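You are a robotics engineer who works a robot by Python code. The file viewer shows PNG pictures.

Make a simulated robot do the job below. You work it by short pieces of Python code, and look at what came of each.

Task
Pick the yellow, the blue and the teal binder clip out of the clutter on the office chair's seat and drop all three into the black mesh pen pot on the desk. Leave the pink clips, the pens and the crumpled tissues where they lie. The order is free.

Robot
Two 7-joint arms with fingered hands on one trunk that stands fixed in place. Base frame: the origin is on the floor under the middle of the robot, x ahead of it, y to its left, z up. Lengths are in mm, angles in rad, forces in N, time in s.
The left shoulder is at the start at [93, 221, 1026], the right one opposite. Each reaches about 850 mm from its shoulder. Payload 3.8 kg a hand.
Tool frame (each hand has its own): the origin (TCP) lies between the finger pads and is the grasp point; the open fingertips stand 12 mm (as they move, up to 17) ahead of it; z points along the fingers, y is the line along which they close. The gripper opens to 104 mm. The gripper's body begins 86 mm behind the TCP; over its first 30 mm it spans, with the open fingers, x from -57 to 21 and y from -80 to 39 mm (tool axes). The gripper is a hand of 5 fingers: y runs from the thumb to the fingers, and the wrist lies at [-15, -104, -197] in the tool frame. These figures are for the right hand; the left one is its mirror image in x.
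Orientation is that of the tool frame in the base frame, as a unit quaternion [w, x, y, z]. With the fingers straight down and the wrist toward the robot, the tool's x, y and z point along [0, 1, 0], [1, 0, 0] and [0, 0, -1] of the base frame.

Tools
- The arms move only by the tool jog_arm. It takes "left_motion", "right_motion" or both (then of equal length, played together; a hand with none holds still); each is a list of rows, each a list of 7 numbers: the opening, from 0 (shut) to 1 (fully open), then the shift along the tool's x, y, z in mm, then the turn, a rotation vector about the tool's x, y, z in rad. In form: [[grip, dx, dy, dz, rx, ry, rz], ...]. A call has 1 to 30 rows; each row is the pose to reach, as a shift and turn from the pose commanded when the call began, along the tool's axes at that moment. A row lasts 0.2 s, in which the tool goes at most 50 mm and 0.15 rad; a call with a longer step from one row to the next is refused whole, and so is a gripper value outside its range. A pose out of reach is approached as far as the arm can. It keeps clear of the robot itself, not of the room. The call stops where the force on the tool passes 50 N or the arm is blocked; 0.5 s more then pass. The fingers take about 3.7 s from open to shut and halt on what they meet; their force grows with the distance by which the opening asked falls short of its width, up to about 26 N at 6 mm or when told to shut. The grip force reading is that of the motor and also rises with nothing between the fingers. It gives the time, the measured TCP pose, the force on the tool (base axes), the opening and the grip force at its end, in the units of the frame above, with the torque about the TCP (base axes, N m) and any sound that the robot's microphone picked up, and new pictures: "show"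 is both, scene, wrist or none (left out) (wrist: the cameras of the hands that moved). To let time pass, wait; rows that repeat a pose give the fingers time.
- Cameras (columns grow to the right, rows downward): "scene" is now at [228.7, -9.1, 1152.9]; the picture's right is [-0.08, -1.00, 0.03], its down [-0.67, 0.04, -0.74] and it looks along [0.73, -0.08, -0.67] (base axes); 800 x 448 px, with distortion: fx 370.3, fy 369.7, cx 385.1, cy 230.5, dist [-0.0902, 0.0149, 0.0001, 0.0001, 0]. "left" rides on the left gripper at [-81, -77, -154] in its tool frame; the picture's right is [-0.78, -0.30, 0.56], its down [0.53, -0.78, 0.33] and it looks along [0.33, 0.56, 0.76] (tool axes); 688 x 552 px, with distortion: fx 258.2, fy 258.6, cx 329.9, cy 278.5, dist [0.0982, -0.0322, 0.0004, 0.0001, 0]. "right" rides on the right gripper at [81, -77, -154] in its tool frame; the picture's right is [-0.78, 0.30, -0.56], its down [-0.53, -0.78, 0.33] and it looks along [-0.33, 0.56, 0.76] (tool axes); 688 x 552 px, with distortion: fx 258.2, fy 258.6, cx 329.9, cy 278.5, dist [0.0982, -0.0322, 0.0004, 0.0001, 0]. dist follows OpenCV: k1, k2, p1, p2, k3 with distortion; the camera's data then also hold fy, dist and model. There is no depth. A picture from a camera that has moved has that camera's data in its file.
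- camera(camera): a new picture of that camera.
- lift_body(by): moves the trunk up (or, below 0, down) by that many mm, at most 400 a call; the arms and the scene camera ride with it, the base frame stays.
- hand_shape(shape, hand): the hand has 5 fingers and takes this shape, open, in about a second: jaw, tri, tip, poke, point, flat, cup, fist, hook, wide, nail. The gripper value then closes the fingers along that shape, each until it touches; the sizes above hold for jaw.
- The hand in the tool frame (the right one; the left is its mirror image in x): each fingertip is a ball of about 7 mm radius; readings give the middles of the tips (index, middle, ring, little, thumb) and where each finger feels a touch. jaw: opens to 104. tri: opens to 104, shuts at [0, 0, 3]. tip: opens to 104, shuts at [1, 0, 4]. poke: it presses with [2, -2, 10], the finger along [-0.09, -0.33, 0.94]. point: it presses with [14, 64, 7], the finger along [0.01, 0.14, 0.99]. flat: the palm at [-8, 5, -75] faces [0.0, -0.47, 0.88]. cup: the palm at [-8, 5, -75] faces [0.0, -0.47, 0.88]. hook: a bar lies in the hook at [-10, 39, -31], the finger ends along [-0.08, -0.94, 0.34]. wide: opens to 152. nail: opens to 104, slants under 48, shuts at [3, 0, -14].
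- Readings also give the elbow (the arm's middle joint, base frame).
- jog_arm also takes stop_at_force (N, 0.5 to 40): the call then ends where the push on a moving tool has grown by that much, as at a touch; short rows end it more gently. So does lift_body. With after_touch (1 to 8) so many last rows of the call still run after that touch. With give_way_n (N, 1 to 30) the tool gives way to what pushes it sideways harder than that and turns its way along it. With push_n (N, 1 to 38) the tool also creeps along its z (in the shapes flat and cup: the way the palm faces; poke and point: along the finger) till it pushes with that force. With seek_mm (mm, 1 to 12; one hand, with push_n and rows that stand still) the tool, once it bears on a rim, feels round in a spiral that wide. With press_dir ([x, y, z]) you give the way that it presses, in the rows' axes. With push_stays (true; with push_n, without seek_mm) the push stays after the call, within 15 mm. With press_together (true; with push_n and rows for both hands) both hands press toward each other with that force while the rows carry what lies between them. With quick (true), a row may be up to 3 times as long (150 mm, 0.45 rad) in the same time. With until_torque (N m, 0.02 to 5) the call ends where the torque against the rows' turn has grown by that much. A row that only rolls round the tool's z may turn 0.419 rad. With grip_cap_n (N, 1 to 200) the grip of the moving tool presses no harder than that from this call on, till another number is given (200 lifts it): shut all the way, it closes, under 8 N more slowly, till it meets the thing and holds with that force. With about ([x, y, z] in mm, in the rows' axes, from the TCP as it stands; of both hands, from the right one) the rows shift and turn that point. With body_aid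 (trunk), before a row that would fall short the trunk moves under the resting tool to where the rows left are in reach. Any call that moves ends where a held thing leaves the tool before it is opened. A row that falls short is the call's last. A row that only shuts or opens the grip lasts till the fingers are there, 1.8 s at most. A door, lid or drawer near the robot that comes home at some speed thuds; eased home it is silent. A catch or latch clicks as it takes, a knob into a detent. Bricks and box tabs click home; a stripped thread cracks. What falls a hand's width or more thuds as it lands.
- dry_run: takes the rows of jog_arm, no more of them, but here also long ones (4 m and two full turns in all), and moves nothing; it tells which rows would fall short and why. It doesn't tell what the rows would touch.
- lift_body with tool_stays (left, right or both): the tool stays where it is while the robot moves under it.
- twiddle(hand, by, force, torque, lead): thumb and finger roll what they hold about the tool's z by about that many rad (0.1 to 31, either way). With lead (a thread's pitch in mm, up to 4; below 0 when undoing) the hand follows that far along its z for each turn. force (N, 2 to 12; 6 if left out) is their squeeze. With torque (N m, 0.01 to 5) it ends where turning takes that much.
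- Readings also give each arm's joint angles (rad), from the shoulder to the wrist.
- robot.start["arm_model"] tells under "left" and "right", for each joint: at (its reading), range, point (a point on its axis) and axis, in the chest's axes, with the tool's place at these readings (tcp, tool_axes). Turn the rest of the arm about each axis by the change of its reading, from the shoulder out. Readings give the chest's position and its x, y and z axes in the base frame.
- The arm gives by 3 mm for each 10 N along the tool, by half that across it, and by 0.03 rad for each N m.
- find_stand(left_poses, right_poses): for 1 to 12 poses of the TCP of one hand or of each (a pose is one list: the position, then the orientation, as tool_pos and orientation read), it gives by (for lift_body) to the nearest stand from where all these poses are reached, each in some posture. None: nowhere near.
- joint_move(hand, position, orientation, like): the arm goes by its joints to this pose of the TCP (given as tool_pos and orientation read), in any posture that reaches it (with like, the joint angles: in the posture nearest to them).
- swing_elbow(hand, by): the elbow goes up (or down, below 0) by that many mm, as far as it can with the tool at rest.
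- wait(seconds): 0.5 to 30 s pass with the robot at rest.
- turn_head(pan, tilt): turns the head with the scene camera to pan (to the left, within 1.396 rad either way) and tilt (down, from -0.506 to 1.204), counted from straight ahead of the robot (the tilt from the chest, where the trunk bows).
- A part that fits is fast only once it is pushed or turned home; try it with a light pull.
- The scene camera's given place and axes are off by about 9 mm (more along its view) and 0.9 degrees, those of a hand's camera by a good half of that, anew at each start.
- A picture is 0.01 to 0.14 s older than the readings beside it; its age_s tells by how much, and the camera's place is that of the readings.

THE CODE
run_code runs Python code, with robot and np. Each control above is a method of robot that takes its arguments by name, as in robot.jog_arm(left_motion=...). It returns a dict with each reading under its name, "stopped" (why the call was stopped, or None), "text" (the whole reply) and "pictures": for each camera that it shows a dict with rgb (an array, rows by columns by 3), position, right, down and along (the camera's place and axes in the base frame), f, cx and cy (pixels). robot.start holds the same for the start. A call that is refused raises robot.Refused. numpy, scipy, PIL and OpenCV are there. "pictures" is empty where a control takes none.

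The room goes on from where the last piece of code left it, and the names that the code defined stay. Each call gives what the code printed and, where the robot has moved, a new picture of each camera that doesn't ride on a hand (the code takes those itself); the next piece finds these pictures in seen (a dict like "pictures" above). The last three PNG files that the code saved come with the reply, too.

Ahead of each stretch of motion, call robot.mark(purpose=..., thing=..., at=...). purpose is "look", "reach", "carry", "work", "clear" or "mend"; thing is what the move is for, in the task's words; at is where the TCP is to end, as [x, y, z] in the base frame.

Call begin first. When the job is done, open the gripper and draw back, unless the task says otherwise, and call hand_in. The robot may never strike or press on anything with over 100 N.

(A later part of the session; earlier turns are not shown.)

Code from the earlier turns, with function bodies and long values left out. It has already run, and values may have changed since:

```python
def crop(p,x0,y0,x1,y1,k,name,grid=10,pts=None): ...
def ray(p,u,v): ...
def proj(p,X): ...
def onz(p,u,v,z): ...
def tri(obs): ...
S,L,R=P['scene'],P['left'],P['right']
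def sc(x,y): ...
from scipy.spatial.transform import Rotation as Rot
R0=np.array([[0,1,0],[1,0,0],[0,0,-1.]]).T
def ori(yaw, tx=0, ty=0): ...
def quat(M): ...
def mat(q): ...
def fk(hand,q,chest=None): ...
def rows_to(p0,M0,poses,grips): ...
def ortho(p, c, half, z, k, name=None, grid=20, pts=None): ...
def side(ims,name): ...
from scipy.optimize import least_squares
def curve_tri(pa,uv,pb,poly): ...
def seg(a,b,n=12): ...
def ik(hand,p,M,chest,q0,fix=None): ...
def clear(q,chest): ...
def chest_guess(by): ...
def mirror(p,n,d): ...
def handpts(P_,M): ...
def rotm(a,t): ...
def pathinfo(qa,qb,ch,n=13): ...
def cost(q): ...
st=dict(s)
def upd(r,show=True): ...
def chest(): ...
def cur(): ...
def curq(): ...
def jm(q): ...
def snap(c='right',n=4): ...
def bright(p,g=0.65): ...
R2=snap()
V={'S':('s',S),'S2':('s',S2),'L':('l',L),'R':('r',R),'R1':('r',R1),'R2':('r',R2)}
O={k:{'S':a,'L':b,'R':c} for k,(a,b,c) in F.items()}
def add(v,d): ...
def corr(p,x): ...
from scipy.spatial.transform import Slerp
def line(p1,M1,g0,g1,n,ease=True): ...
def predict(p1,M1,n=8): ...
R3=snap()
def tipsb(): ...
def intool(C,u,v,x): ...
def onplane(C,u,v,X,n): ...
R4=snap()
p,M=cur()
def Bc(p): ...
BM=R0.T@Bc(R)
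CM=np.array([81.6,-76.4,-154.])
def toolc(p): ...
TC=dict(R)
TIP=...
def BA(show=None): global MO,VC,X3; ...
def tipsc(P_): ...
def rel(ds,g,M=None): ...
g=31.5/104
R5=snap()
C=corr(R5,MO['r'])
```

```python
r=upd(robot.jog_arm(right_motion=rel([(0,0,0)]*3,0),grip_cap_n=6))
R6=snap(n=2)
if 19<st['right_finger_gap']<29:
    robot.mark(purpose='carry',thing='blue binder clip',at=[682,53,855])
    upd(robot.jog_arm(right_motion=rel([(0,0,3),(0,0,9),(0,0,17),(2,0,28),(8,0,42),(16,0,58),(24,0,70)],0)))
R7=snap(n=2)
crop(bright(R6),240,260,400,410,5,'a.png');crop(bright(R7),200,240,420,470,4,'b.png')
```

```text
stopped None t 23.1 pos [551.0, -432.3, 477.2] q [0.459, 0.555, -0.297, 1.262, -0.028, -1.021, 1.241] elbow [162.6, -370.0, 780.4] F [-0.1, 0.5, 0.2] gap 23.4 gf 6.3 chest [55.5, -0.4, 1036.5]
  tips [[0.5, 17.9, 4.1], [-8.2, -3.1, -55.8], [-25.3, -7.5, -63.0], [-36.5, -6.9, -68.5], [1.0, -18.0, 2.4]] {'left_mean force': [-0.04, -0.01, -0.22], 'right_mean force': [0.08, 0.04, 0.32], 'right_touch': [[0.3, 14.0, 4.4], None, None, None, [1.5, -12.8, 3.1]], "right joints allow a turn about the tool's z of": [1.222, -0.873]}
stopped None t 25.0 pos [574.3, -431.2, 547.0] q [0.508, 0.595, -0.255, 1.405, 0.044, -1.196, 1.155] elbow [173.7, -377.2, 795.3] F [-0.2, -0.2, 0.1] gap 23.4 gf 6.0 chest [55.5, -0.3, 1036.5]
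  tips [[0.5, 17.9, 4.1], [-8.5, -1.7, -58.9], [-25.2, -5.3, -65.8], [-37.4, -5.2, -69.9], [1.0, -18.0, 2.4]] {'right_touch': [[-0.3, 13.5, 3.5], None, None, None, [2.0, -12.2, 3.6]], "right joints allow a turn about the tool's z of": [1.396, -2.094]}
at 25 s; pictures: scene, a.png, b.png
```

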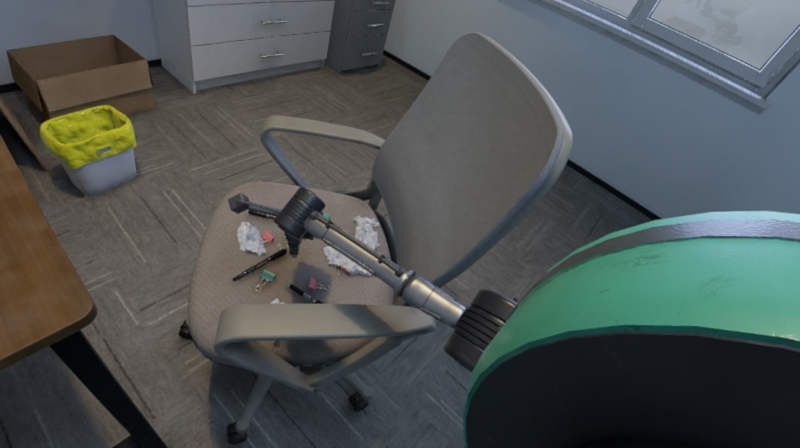

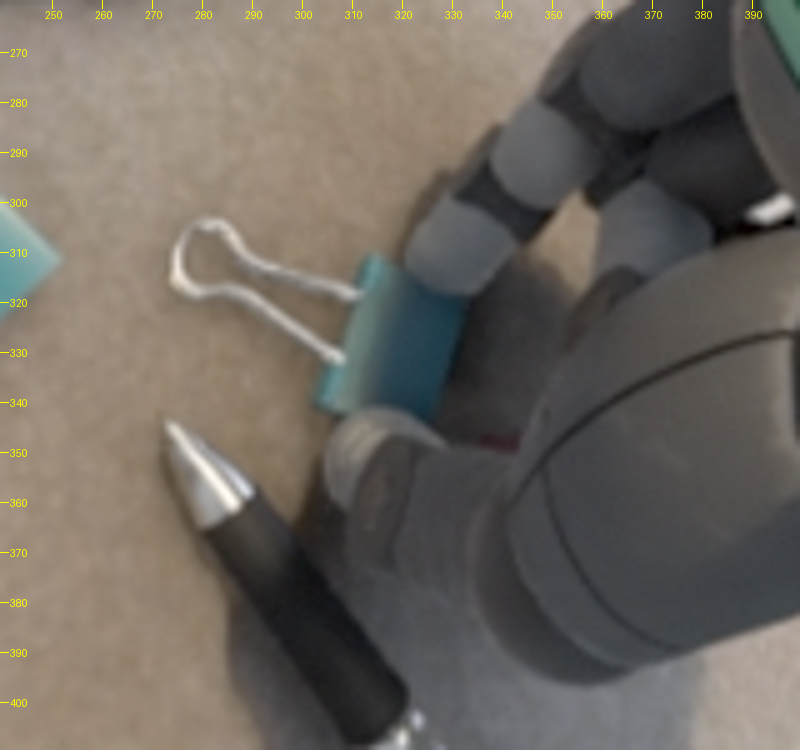

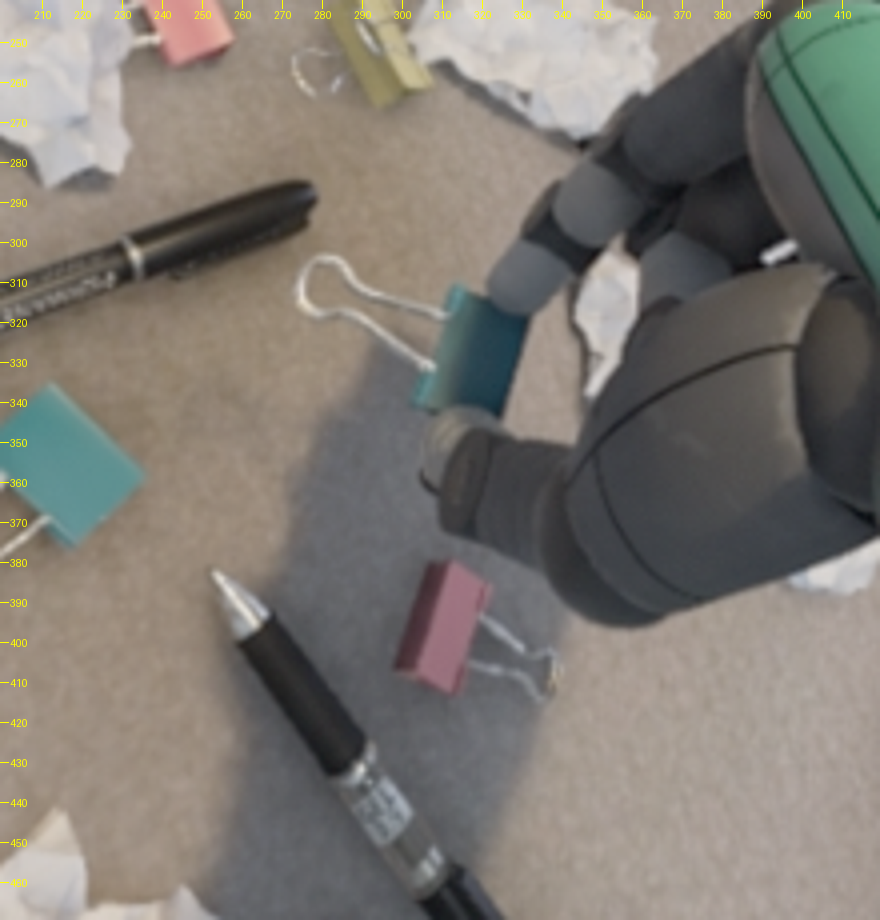

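```python
from math import comb
def curve(ctrl,M1,n,start=None,rot=(0,1)):
    p,M=start or toolc(snap(n=1));Cp=np.array([p]+[np.array(c,float) for c in ctrl]);k=len(Cp)-1
    u=np.linspace(0,1,400);B=np.array([comb(k,i)*u**i*(1-u)**(k-i) for i in range(k+1)]).T@Cp
    sl_=np.r_[0,np.cumsum(np.linalg.norm(np.diff(B,axis=0),axis=1))];sl_/=sl_[-1]
    w=np.minimum(1,np.minimum(np.arange(n)+.7,np.arange(n)[::-1]+.5)/3.5);ts=np.clip(np.cumsum(w)/w.sum(),0,1)
    sl=Slerp([0,1],Rot.from_matrix([M,M1]))
    return p,M,[(np.array([np.interp(t,sl_,B[:,j]) for j in range(3)]),sl(np.clip((t-rot[0])/(rot[1]-rot[0]),0,1)).as_matrix()) for t in ts]
def check(p,M,poses,g,verbose=False):
    q=curq();ms=[]
    for X,Mx in poses:
        q2,e=ik('right',X,Mx,chest(),q);m=pathinfo(q,q2,chest(),2)[0];q=q2;ms.append(m)
        if verbose:print(X.round(),q.round(2),round(e,1),m.round())
    rows=rows_to(p,M,poses,[g]*len(poses) if np.isscalar(g) else g);a=np.vstack([np.zeros(7),rows])
    txt=robot.dry_run(right_motion=rows)['text'].split('\n')[0]
    print('clear',np.min(ms,0).round(),'step',np.linalg.norm(np.diff(a[:,1:4],axis=0),axis=1).max().round(),np.linalg.norm(np.diff(a[:,4:],axis=0),axis=1).max().round(3),txt)
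    return rows,np.min(ms,0),txt.startswith('every')
MP=ori(20,-26);pot=np.array([682,53,832.])
end=pot-15*MP[:,0]+[0,0,38]
p,M,poses=curve([[690,-410,760],[700,-260,915],end],MP,20,rot=(0,.9))
rows,m,ok=check(p,M,poses,0,True)
```

```text
[ 578. -430.  556.] [ 0.51  0.6  -0.25  1.43  0.05 -1.2   1.14] 0.0 [112. 126. 149. 156. 249. 345.]
[ 587. -428.  573.] [ 0.52  0.62 -0.25  1.46  0.08 -1.2   1.11] 0.0 [111. 132. 155. 153. 245. 339.]
[ 601. -423.  600.] [ 0.55  0.64 -0.25  1.5   0.11 -1.21  1.05] 0.0 [111. 143. 161. 152. 239. 330.]
[ 618. -414.  635.] [ 0.58  0.67 -0.25  1.55  0.16 -1.22  0.98] 0.0 [111. 157. 174. 152. 234. 320.]
[ 633. -402.  670.] [ 0.63  0.69 -0.25  1.6   0.21 -1.23  0.91] 0.0 [112. 173. 198. 155. 232. 308.]
[ 646. -385.  704.] [ 0.67  0.7  -0.26  1.64  0.25 -1.24  0.84] 0.0 [113. 188. 230. 163. 232. 295.]
[ 658. -365.  737.] [ 0.73  0.7  -0.28  1.68  0.29 -1.25  0.78] 0.0 [116. 202. 265. 174. 233. 283.]
[ 668. -341.  767.] [ 0.78  0.69 -0.3   1.71  0.33 -1.27  0.72] 0.0 [118. 213. 303. 187. 235. 271.]
[ 676. -313.  795.] [ 0.84  0.67 -0.32  1.74  0.35 -1.28  0.68] 0.0 [122. 219. 340. 201. 226. 260.]
[ 682. -282.  819.] [ 0.89  0.64 -0.35  1.76  0.37 -1.29  0.63] 0.0 [124. 221. 369. 213. 204. 249.]
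[ 687. -247.  838.] [ 0.94  0.61 -0.39  1.78  0.38 -1.29  0.6 ] 0.0 [130. 222. 398. 225. 182. 239.]
[ 689. -210.  854.] [ 0.98  0.57 -0.43  1.79  0.39 -1.29  0.57] 0.0 [140. 222. 428. 238. 161. 220.]
[ 691. -172.  865.] [ 1.02  0.52 -0.47  1.8   0.38 -1.27  0.54] 0.0 [152. 221. 457. 251. 140. 187.]
[ 691. -132.  873.] [ 1.05  0.47 -0.52  1.79  0.38 -1.25  0.51] 0.0 [165. 220. 485. 264. 123. 153.]
[691. -92. 877.] [ 1.07  0.42 -0.57  1.78  0.37 -1.21  0.49] 0.0 [180. 219. 512. 278. 110. 118.]
[690. -52. 878.] [ 1.1   0.36 -0.62  1.75  0.36 -1.17  0.46] 0.0 [196. 218. 539. 293. 106.  83.]
[689. -12. 876.] [ 1.12  0.3  -0.67  1.71  0.33 -1.14  0.46] 0.0 [213. 218. 565. 310. 106.  48.]
[688.  16. 873.] [ 1.13  0.23 -0.71  1.67  0.27 -1.15  0.49] 0.0 [233. 218. 592. 326. 111.  25.]
[687.  33. 871.] [ 1.14  0.19 -0.73  1.65  0.23 -1.15  0.51] 0.0 [253. 219. 613. 338. 123.  13.]
[687.  39. 870.] [ 1.15  0.18 -0.74  1.64  0.22 -1.15  0.52] 0.0 [264. 221. 625. 346. 132.  11.]
clear [111. 126. 149. 152. 106.  11.] step 40.0 0.088 every row is in reach
at 25 s; pictures: scene
```

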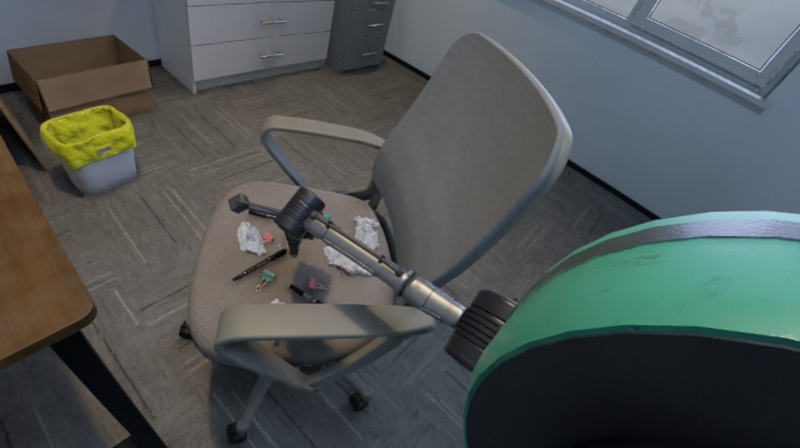

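```python
upd(robot.jog_arm(right_motion=rows))
R8=snap(n=3);L8=snap('left',3);print(toolc(R8)[0])
ring=lambda c,r:np.array([[c[0]+r*np.cos(a),c[1]+r*np.sin(a),c[2]] for a in np.linspace(0,2*np.pi,24)])
crop(bright(R8),200,260,420,480,4,'a.png',pts=proj(corr(R8,MO['r']),ring(pot,43)))
crop(bright(L8),250,200,520,450,4,'b.png',pts=proj(corr(L8,MO['l']),ring(pot,43)))
```

```text
stopped None t 29.4 pos [688.6, 38.4, 866.4] q [1.189, 0.223, -0.801, 1.625, 0.257, -1.126, 0.576] elbow [332.8, -264.6, 861.4] F [0.2, 1.1, -0.4] gap 23.4 gf 6.0 chest [55.8, -0.3, 1036.2]
  tips [[0.5, 17.9, 4.1], [-8.5, -1.7, -58.9], [-25.2, -5.3, -65.8], [-37.4, -5.2, -69.9], [1.0, -18.0, 2.4]] {'right_touch': [[-0.4, 13.1, 3.6], None, None, None, [0.6, -11.7, 3.0]], "right joints allow a turn about the tool's z of": [2.094, -2.094]}
[689.79843292  38.30721895 866.64689588]
at 29 s; pictures: scene, a.png, b.png
```

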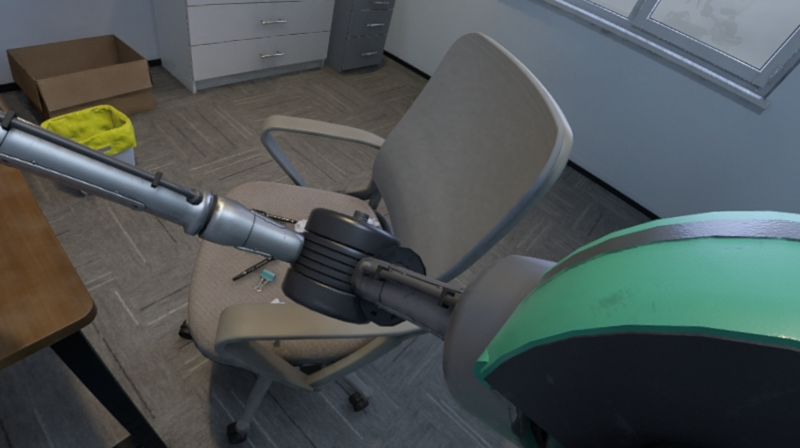

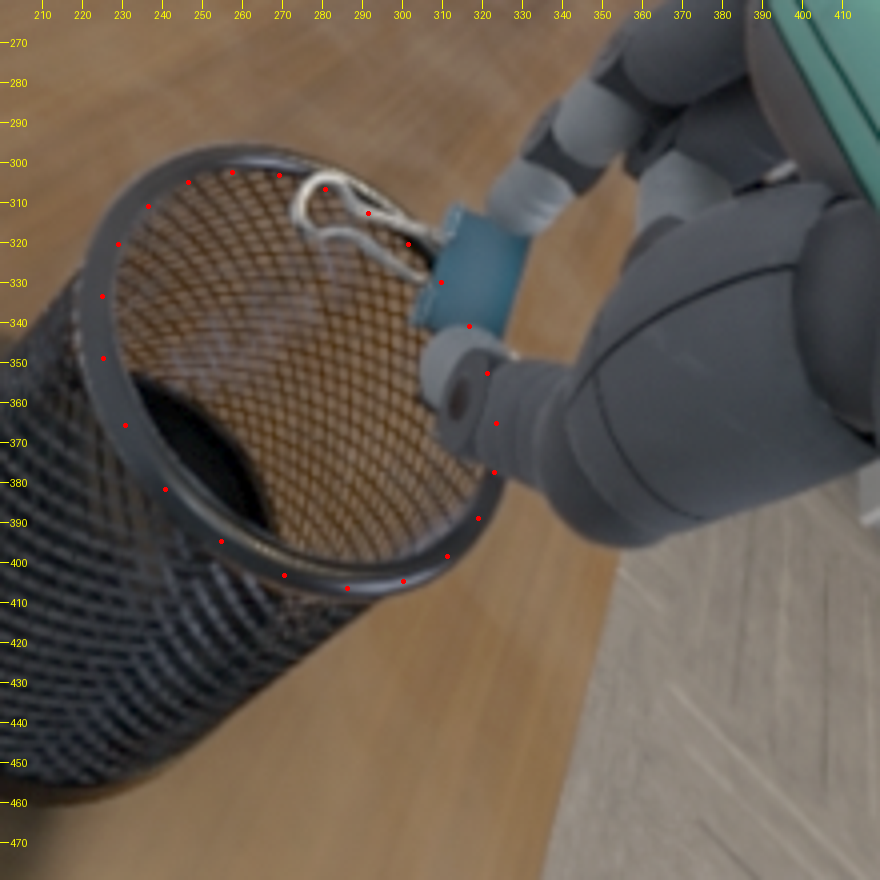

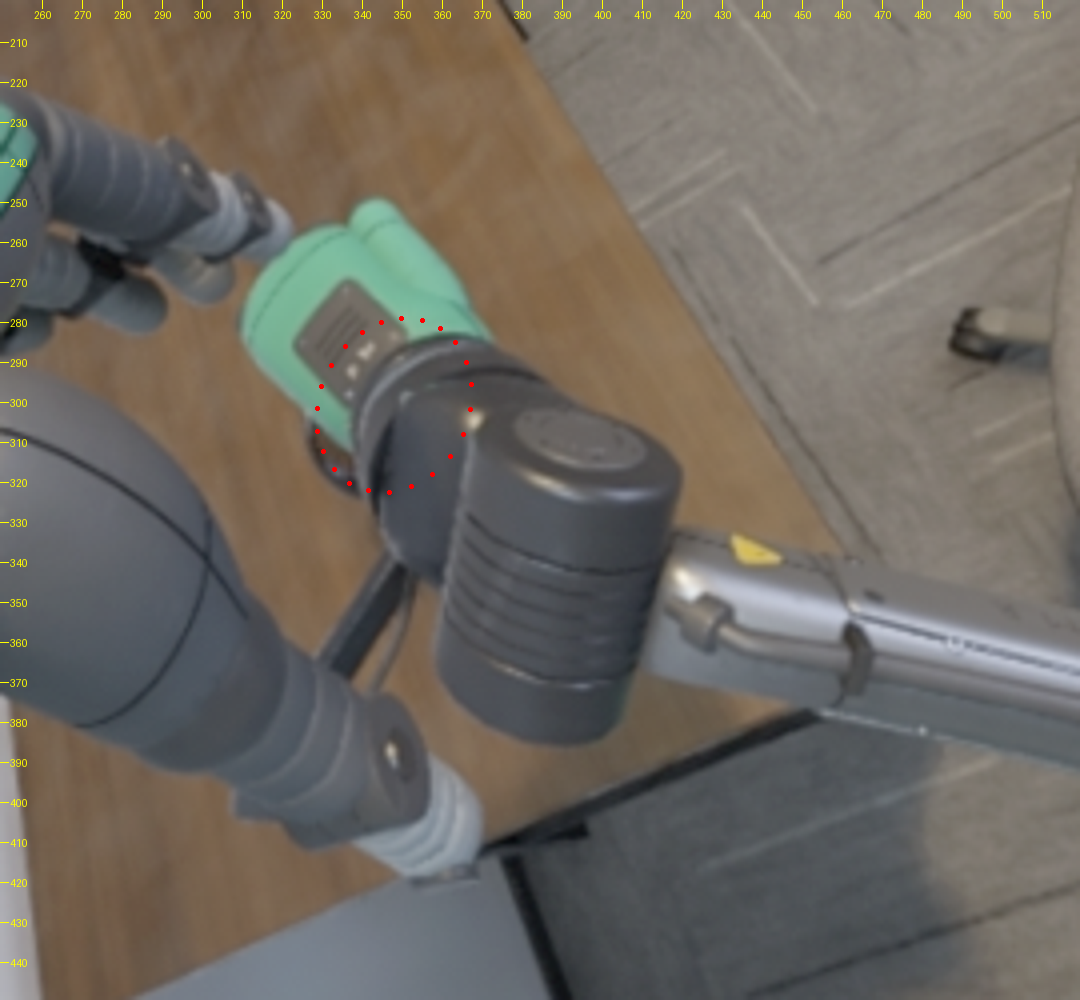

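```python
pot=np.array([683,53,833.])
d=np.array([0.5,2.5,-18])
rows=rel([d*.3,d*.75,d,d],0)+rel([d,d,d],38/104)
r=upd(robot.jog_arm(right_motion=rows))
R9=snap(n=4);print(toolc(R9)[0])
crop(bright(R9,.5),140,260,400,480,4,'a.png')
```

```text
stopped None t 31.8 pos [689.4, 41.9, 849.4] q [1.164, 0.218, -0.813, 1.606, 0.23, -1.091, 0.583] elbow [326.1, -261.3, 855.5] F [0.5, -0.5, 0.3] gap 37.7 gf 0.1 chest [55.6, -0.3, 1036.2]
  tips [[-0.3, 26.3, 4.5], [-8.2, -4.0, -48.5], [-24.4, -6.3, -56.2], [-37.6, -8.0, -62.4], [-0.1, -26.6, 3.6]] {'left_mean force': [-0.02, -0.07, -0.04], 'right_mean force': [0.25, -0.09, -0.19], "right joints allow a turn about the tool's z of": [2.094, -1.92]}
[691.08409593  41.01306747 849.61137226]
at 32 s; pictures: scene, a.png
```

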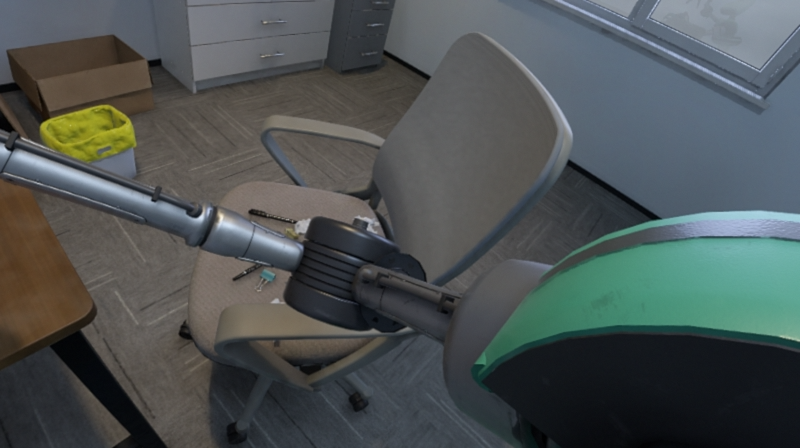

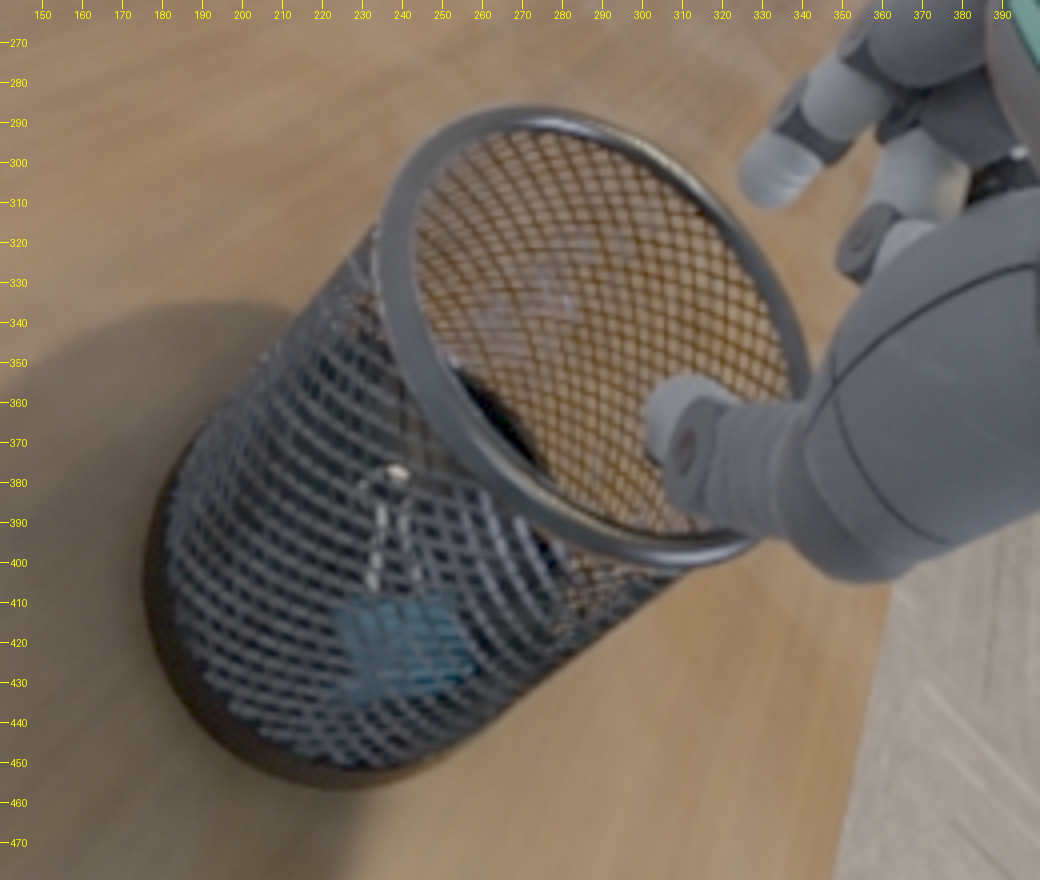

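```python
MT=ori(19.5);gt=np.array([594.6,-379.2,478.])
tp=[(*(gt+MT[:,1]*s_)[:2],7.2) for s_ in(24.3,-24.3)]
C7=corr(R7,MO['r'])
side([ortho(bright(c),X3['teal'],45,474,6,grid=10,pts=tp) for c in(VC['R3'],VC['R2'],VC['R1'])],'b.png')
p,M,poses=curve([[690,40,935],[720,-120,880],[740,-330,900],[660,-385,660],gt+[5,0,80],gt+[0,0,18]],MT,24,rot=(.15,.85))
rows,m,ok=check(p,M,poses,34.5/104,True)
q=curq()
for X,Mx in poses+[(gt,MT)]:q,e=ik('right',X,Mx,chest(),q)
print(q.round(2),clear(q,chest()))
```

```text
[691.  40. 856.] [ 1.18  0.22 -0.81  1.61  0.24 -1.1   0.58] 0.0 [260. 224. 626. 339. 122.  14.]
[692.  34. 871.] [ 1.2   0.22 -0.79  1.62  0.27 -1.13  0.56] 0.0 [262. 226. 628. 343. 127.   9.]
[695.  13. 886.] [ 1.21  0.27 -0.76  1.65  0.33 -1.14  0.53] 0.0 [252. 231. 618. 348. 132.   9.]
[699. -20. 891.] [ 1.2   0.34 -0.71  1.68  0.4  -1.13  0.48] 0.0 [232. 234. 597. 339. 123.  30.]
[703. -53. 890.] [ 1.19  0.41 -0.67  1.69  0.47 -1.12  0.43] 0.0 [211. 236. 575. 323. 118.  56.]
[705. -87. 885.] [ 1.18  0.47 -0.64  1.69  0.56 -1.12  0.37] 0.0 [194. 238. 551. 308. 118.  86.]
[ 707. -119.  878.] [ 1.16  0.53 -0.6   1.68  0.63 -1.11  0.31] 0.0 [177. 242. 526. 292. 119. 117.]
[ 707. -151.  867.] [ 1.14  0.59 -0.57  1.66  0.71 -1.1   0.25] 0.0 [161. 245. 500. 277. 126. 141.]
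[ 706. -182.  853.] [ 1.11  0.64 -0.55  1.64  0.78 -1.09  0.19] 0.0 [147. 248. 473. 262. 139. 164.]
[ 703. -212.  837.] [ 1.08  0.69 -0.52  1.61  0.84 -1.07  0.13] 0.0 [134. 250. 445. 248. 154. 188.]
[ 699. -240.  818.] [ 1.05  0.73 -0.5   1.58  0.9  -1.05  0.07] 0.0 [123. 252. 417. 235. 160. 213.]
[ 694. -265.  797.] [ 1.01  0.77 -0.49  1.55  0.95 -1.03  0.01] 0.0 [114. 253. 389. 222. 170. 238.]
[ 687. -289.  773.] [ 0.97  0.8  -0.47  1.52  0.99 -1.01 -0.05] 0.0 [107. 253. 362. 211. 184. 262.]
[ 680. -309.  748.] [ 0.93  0.82 -0.47  1.49  1.03 -0.98 -0.11] 0.0 [102. 251. 334. 201. 200. 282.]
[ 671. -327.  721.] [ 0.89  0.84 -0.46  1.45  1.06 -0.96 -0.16] 0.0 [ 97. 245. 307. 190. 217. 299.]
[ 661. -342.  692.] [ 0.85  0.85 -0.46  1.41  1.08 -0.93 -0.21] 0.0 [ 92. 235. 282. 181. 236. 316.]
[ 650. -355.  663.] [ 0.81  0.85 -0.47  1.37  1.1  -0.9  -0.25] 0.0 [ 89. 223. 261. 173. 246. 330.]
[ 639. -365.  632.] [ 0.77  0.84 -0.48  1.33  1.11 -0.87 -0.29] 0.0 [ 84. 211. 243. 168. 247. 342.]
[ 627. -372.  601.] [ 0.75  0.83 -0.49  1.28  1.12 -0.84 -0.33] 0.0 [ 81. 195. 230. 159. 248. 353.]
[ 615. -376.  570.] [ 0.7   0.81 -0.49  1.24  1.14 -0.78 -0.38] 0.0 [ 79. 174. 224. 129. 250. 362.]
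[ 604. -379.  538.] [ 0.67  0.79 -0.5   1.18  1.16 -0.72 -0.45] 0.0 [ 73. 150. 224. 100. 254. 373.]
[ 598. -379.  515.] [ 0.65  0.76 -0.5   1.13  1.18 -0.68 -0.5 ] 0.0 [ 73. 132. 224.  82. 260. 385.]
[ 595. -379.  501.] [ 0.65  0.73 -0.5   1.08  1.2  -0.65 -0.55] 0.0 [ 73. 122. 229.  73. 266. 393.]
[ 595. -379.  496.] [ 0.66  0.72 -0.5   1.06  1.2  -0.65 -0.56] 0.0 [ 74. 118. 229.  70. 270. 398.]
clear [ 73. 118. 224.  70. 118.   9.] step 34.0 0.031 every row is in reach
[ 0.67  0.68 -0.51  0.98  1.23 -0.62 -0.64] {'elbow': [205.0, -394.0, 815.0], 'arm': 104, 'back': 79, 'cam': 65}
at 32 s; pictures: scene, b.png
```

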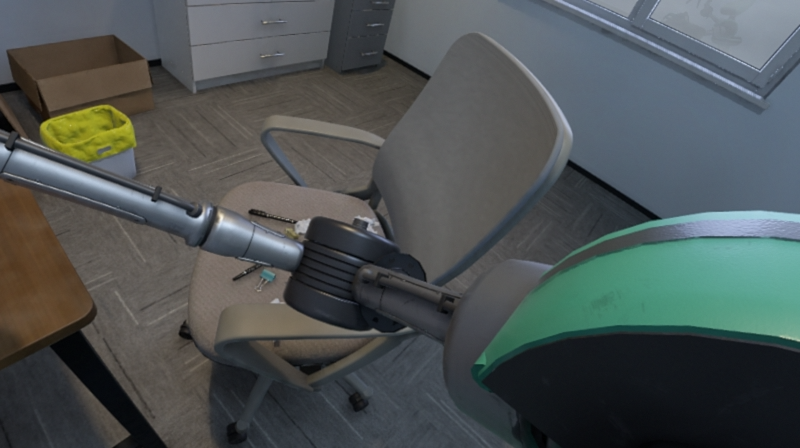

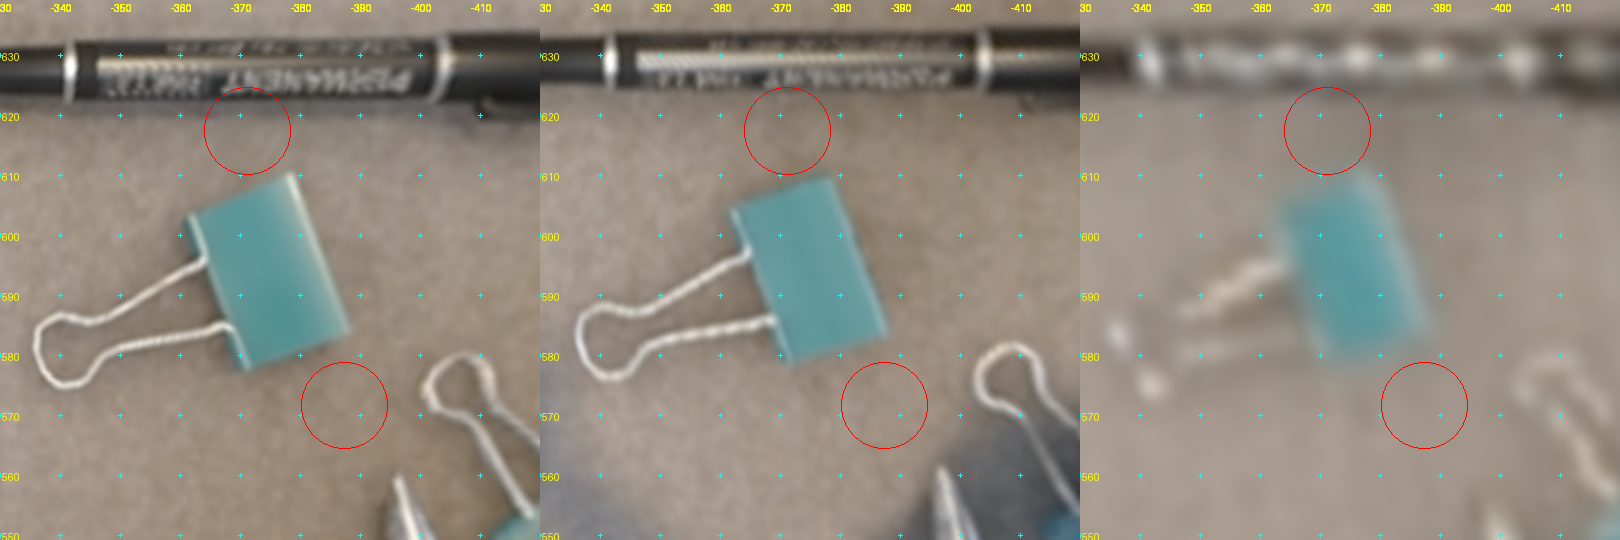

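```python
gt=np.array([594.2,-378.8,478.])
p,M,poses=curve([[690,40,915],[720,-120,865],[740,-330,890],[660,-385,660],gt+[5,0,80],gt+[0,0,18]],MT,22,rot=(.15,.85))
rows,m,ok=check(p,M,poses,34/104)
if ok:
    robot.mark(purpose='reach',thing='teal binder clip',at=[594,-379,478])
    upd(robot.jog_arm(right_motion=rows))
    R10=snap();print(toolc(R10)[0],clear(curq(),chest()))
    C=corr(R10,MO['r'])
    crop(bright(R10),220,250,400,410,6,'a.png',pts=proj(C,tipsc(R10)))
    ortho(bright(C),X3['teal'],45,474,9,'b.png',grid=10,pts=[(*t[:2],7.2) for t in tipsc(R10)]);print(tipsc(R10))
    crop(bright(R10),0,0,688,552,2,'c.png',20)
```

```text
clear [ 72. 119. 224.  70. 105.  11.] step 37.0 0.034 every row is in reach
stopped None t 36.6 pos [591.7, -381.1, 495.2] q [0.658, 0.738, -0.536, 1.065, 1.225, -0.623, -0.559] elbow [196.8, -410.1, 823.2] F [0.2, -0.4, -0.7] gap 33.5 gf 0.2 chest [55.4, -0.4, 1036.9]
  tips [[-0.3, 24.3, 3.8], [-9.1, -3.6, -47.0], [-24.5, -7.4, -55.4], [-36.3, -8.4, -62.1], [-0.4, -25.3, 2.9]] {"right joints allow a turn about the tool's z of": [2.269, -0.698]}
[ 591.10457202 -380.40472404  495.52417311] {'elbow': [198.0, -407.0, 823.0], 'arm': 117, 'back': 72, 'cam': 67}
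[[ 614.12843079 -372.61389235  491.75258608]
 [ 567.38411272 -389.20413686  492.59669216]]
at 37 s; pictures: scene, a.png, b.png, c.png
```

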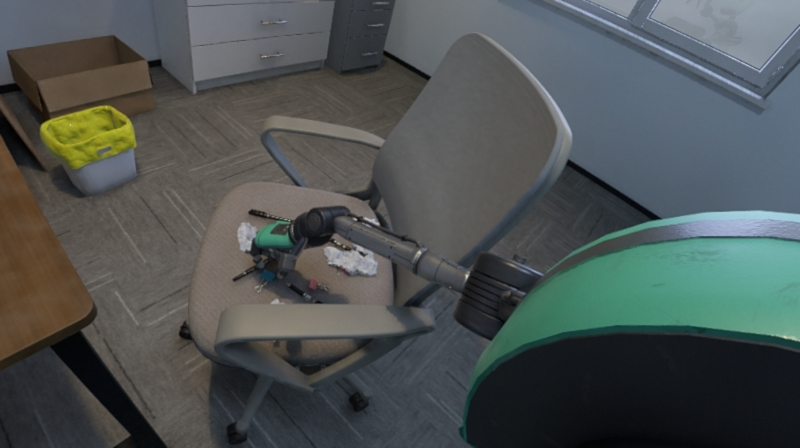

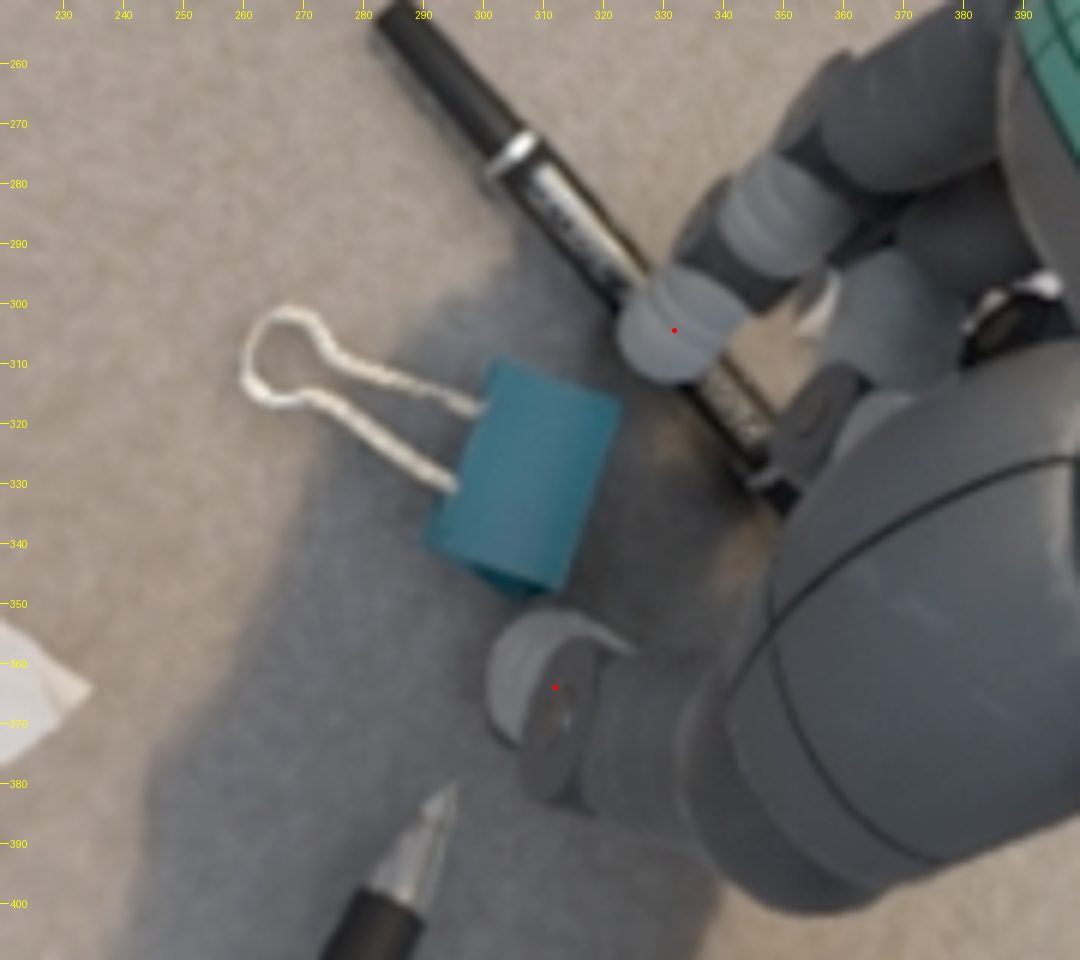

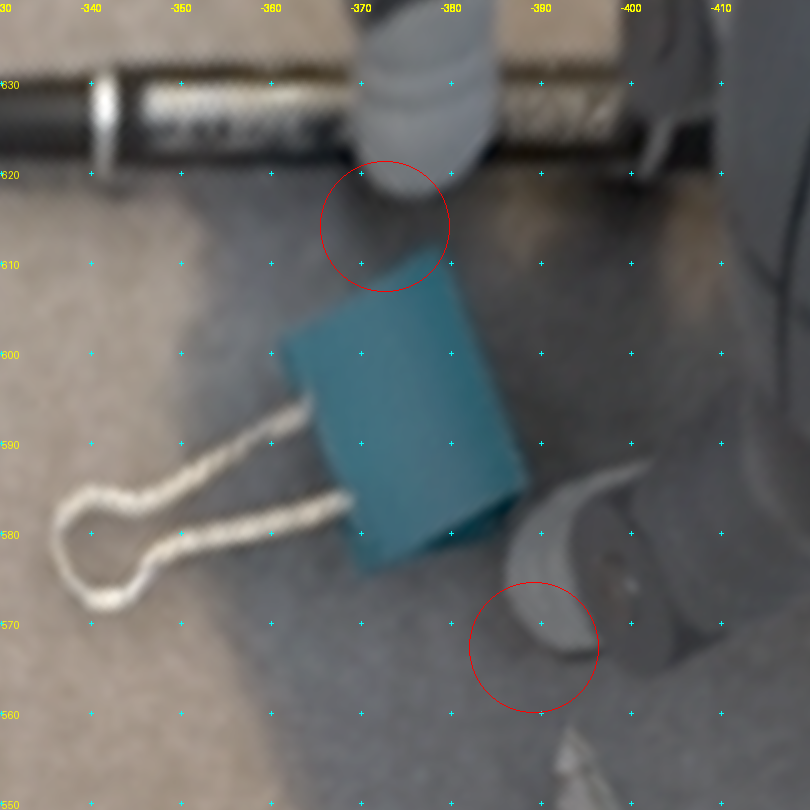

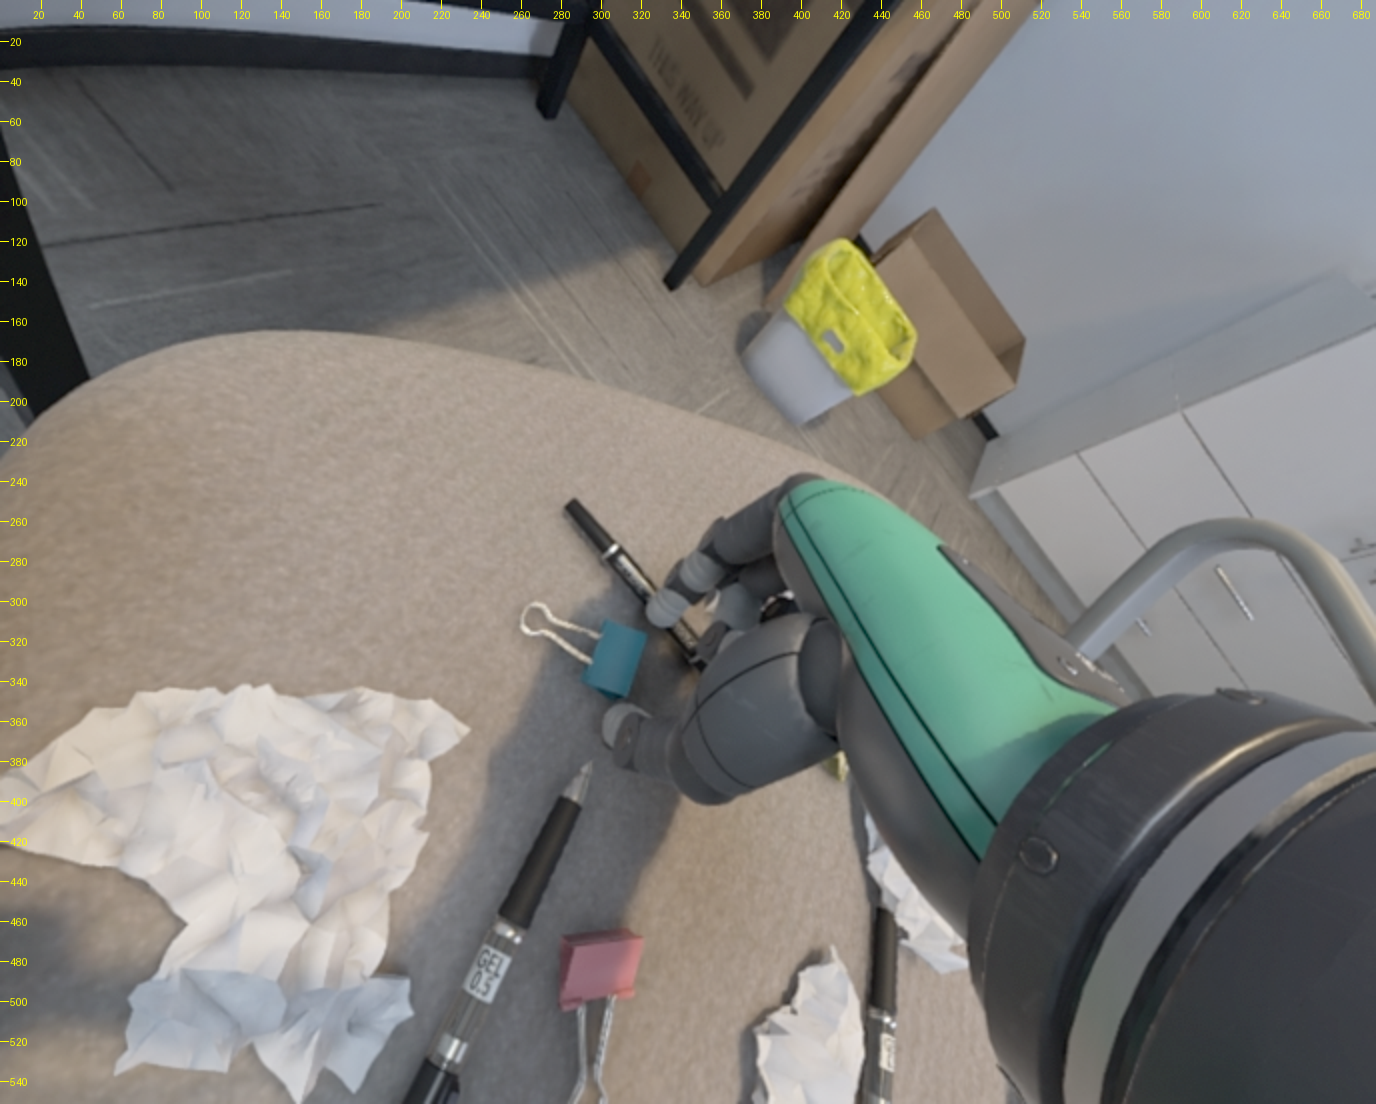

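```python
dx,dy=3.2,1.7
upd(robot.jog_arm(right_motion=rel([(dx*.6,dy*.6,-1.5)]+[(dx,dy,-z) for z in(4.5,8,11.5,14,16,17.5,19,20,21,22,23,24)],34/104),stop_at_force=2))
R11=snap();print(toolc(R11)[0],st['right_torque'])
C=corr(R11,MO['r'])
crop(bright(R11),220,250,400,410,6,'a.png',pts=proj(C,tipsc(R11)))
ortho(bright(C),X3['teal'],45,474,9,'b.png',grid=10,pts=[(*t[:2],7.2) for t in tipsc(R11)])
```

```text
stopped stopped in row 10 (right hand): the force on the tool changed by as much as was asked; the commanded pose now lies on the row's line, as far along as the tool got t 39.1 pos [594.9, -378.8, 476.8] q [0.689, 0.681, -0.539, 0.963, 1.25, -0.602, -0.637] elbow [207.7, -391.0, 817.8] F [0.0, 0.4, 0.1] gap 33.5 gf 0.1 chest [55.2, -0.3, 1036.9]
  tips [[-0.3, 24.3, 3.8], [-9.1, -3.6, -47.0], [-24.5, -7.4, -55.4], [-36.3, -8.4, -62.1], [-0.4, -25.3, 2.9]] {'right_touch': [None, None, None, None, [3.4, -29.2, 11.8]], "right joints allow a turn about the tool's z of": [0.0, -0.524], 'stopped in row 10 (right hand)': "the force on the tool changed by as much as was asked; the commanded pose now lies on the row's line, as far along as the tool got"}
[ 595.25717082 -377.65126781  477.41227156] [-0.01, 0.0, -0.04]
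at 39 s; pictures: scene, a.png, b.png
```

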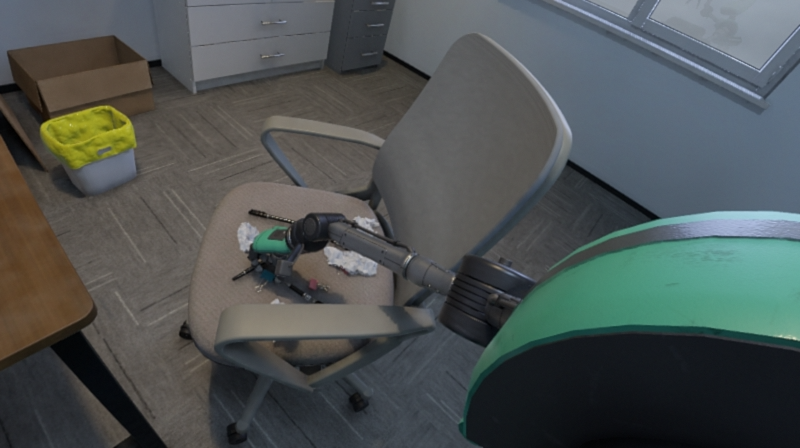

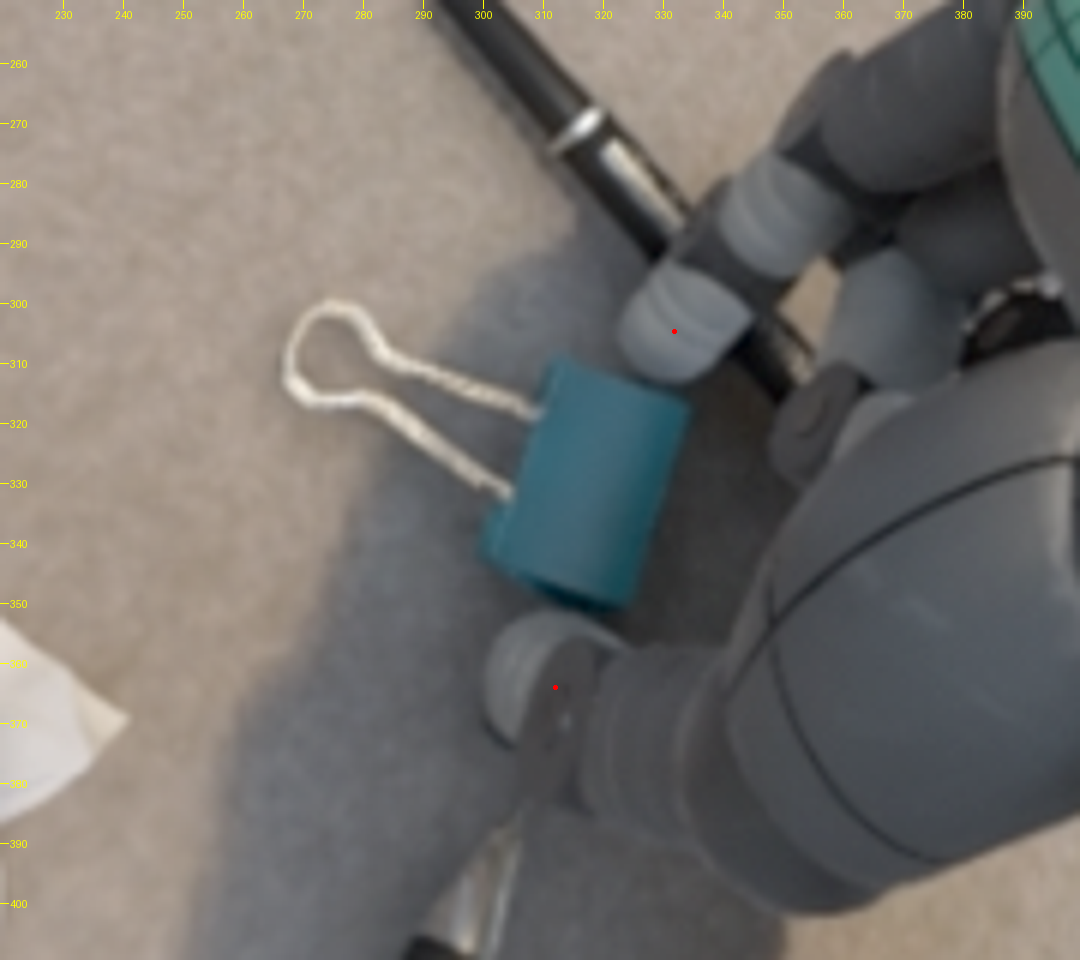

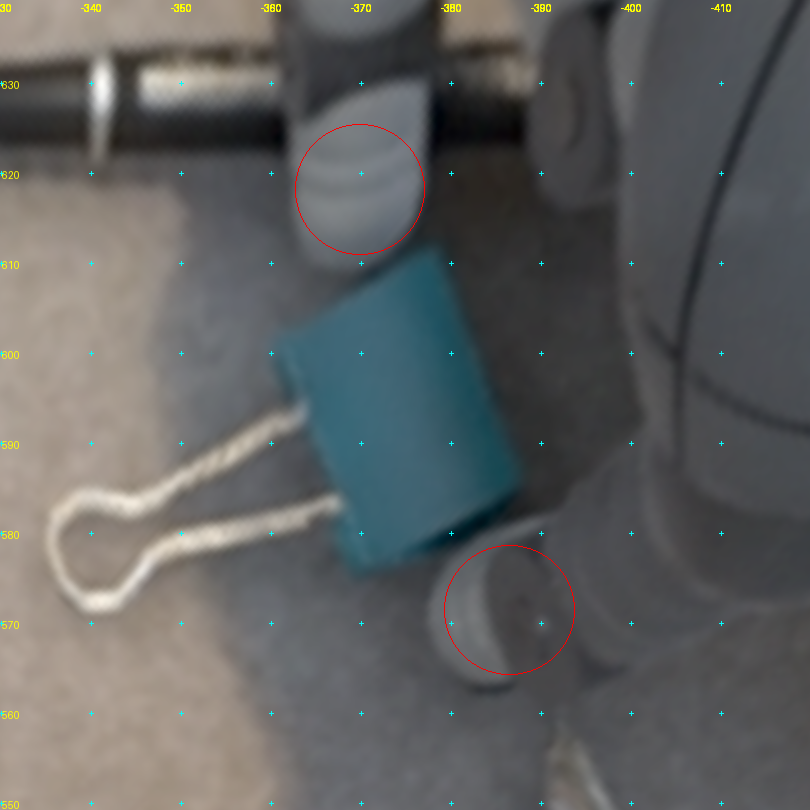

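```python
upd(robot.jog_arm(right_motion=rel([(0,0,0)]*2,0),grip_cap_n=6))
R12=snap(n=2);crop(bright(R12),220,250,400,410,5,'a.png')
if 23<st['right_finger_gap']<30 and st['right_finger_force']>4:
    end=np.array([691,38.5,851.])
    p,M=toolc(R12)
    _,_,poses=curve([p+[3,0,90],[665,-385,660],[740,-330,890],[720,-120,865],[691,38.5,920],end],MP,22,start=(p+[0,0,8],M),rot=(.15,.85))
    poses=[(p+[0,0,2.5],M),(p+[0,0,8],M)]+poses
    print([X.round() for X,_ in poses[-6:]])
    rows,m,ok=check(p,M,poses,0)
    if ok and m[0]>65:
        robot.mark(purpose='carry',thing='teal binder clip',at=[691,38,851])
        upd(robot.jog_arm(right_motion=rows))
        R13=snap(n=3);print(toolc(R13)[0]);crop(bright(R13,.5),140,260,400,480,4,'b.png')
```

```text
stopped None t 40.7 pos [595.0, -377.9, 477.1] q [0.688, 0.682, -0.538, 0.965, 1.251, -0.602, -0.639] elbow [208.4, -395.3, 819.7] F [-0.4, 0.5, 0.6] gap 23.4 gf 5.8 chest [55.3, -0.4, 1036.9]
  tips [[0.2, 19.1, 3.4], [-9.4, -4.2, -54.2], [-24.5, -6.6, -60.9], [-36.2, -6.6, -67.1], [-0.3, -19.6, 2.8]] {'left_mean force': [0.09, -0.07, 0.33], 'right_mean force': [0.31, 0.23, 0.97], 'right_touch': [[0.8, 15.6, 4.3], None, None, None, [-0.3, -14.5, 3.3]], "right joints allow a turn about the tool's z of": [0.0, -0.524]}
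[array([704., -67., 878.]), array([701., -30., 882.]), array([696.,   7., 880.]), array([692.,  31., 870.]), array([691.,  38., 856.]), array([691.,  38., 851.])]
clear [ 74. 105. 225.  65. 107.  10.] step 37.0 0.034 every row is in reach
stopped None t 45.9 pos [690.7, 41.7, 850.5] q [1.15, 0.213, -0.799, 1.609, 0.222, -1.084, 0.579] elbow [327.4, -261.8, 852.6] F [0.8, -0.2, 0.8] gap 23.4 gf 6.1 chest [55.4, -0.3, 1036.9]
  tips [[0.2, 19.1, 3.4], [-8.6, -2.4, -57.9], [-25.6, -5.1, -64.6], [-37.0, -5.8, -71.3], [-0.3, -19.6, 2.8]] {'right_touch': [[-0.1, 14.5, 3.1], None, None, None, [0.1, -12.6, 3.5]], "right joints allow a turn about the tool's z of": [2.094, -1.92]}
[691.67514204  39.18762456 849.34943989]
at 46 s; pictures: scene, a.png, b.png
```

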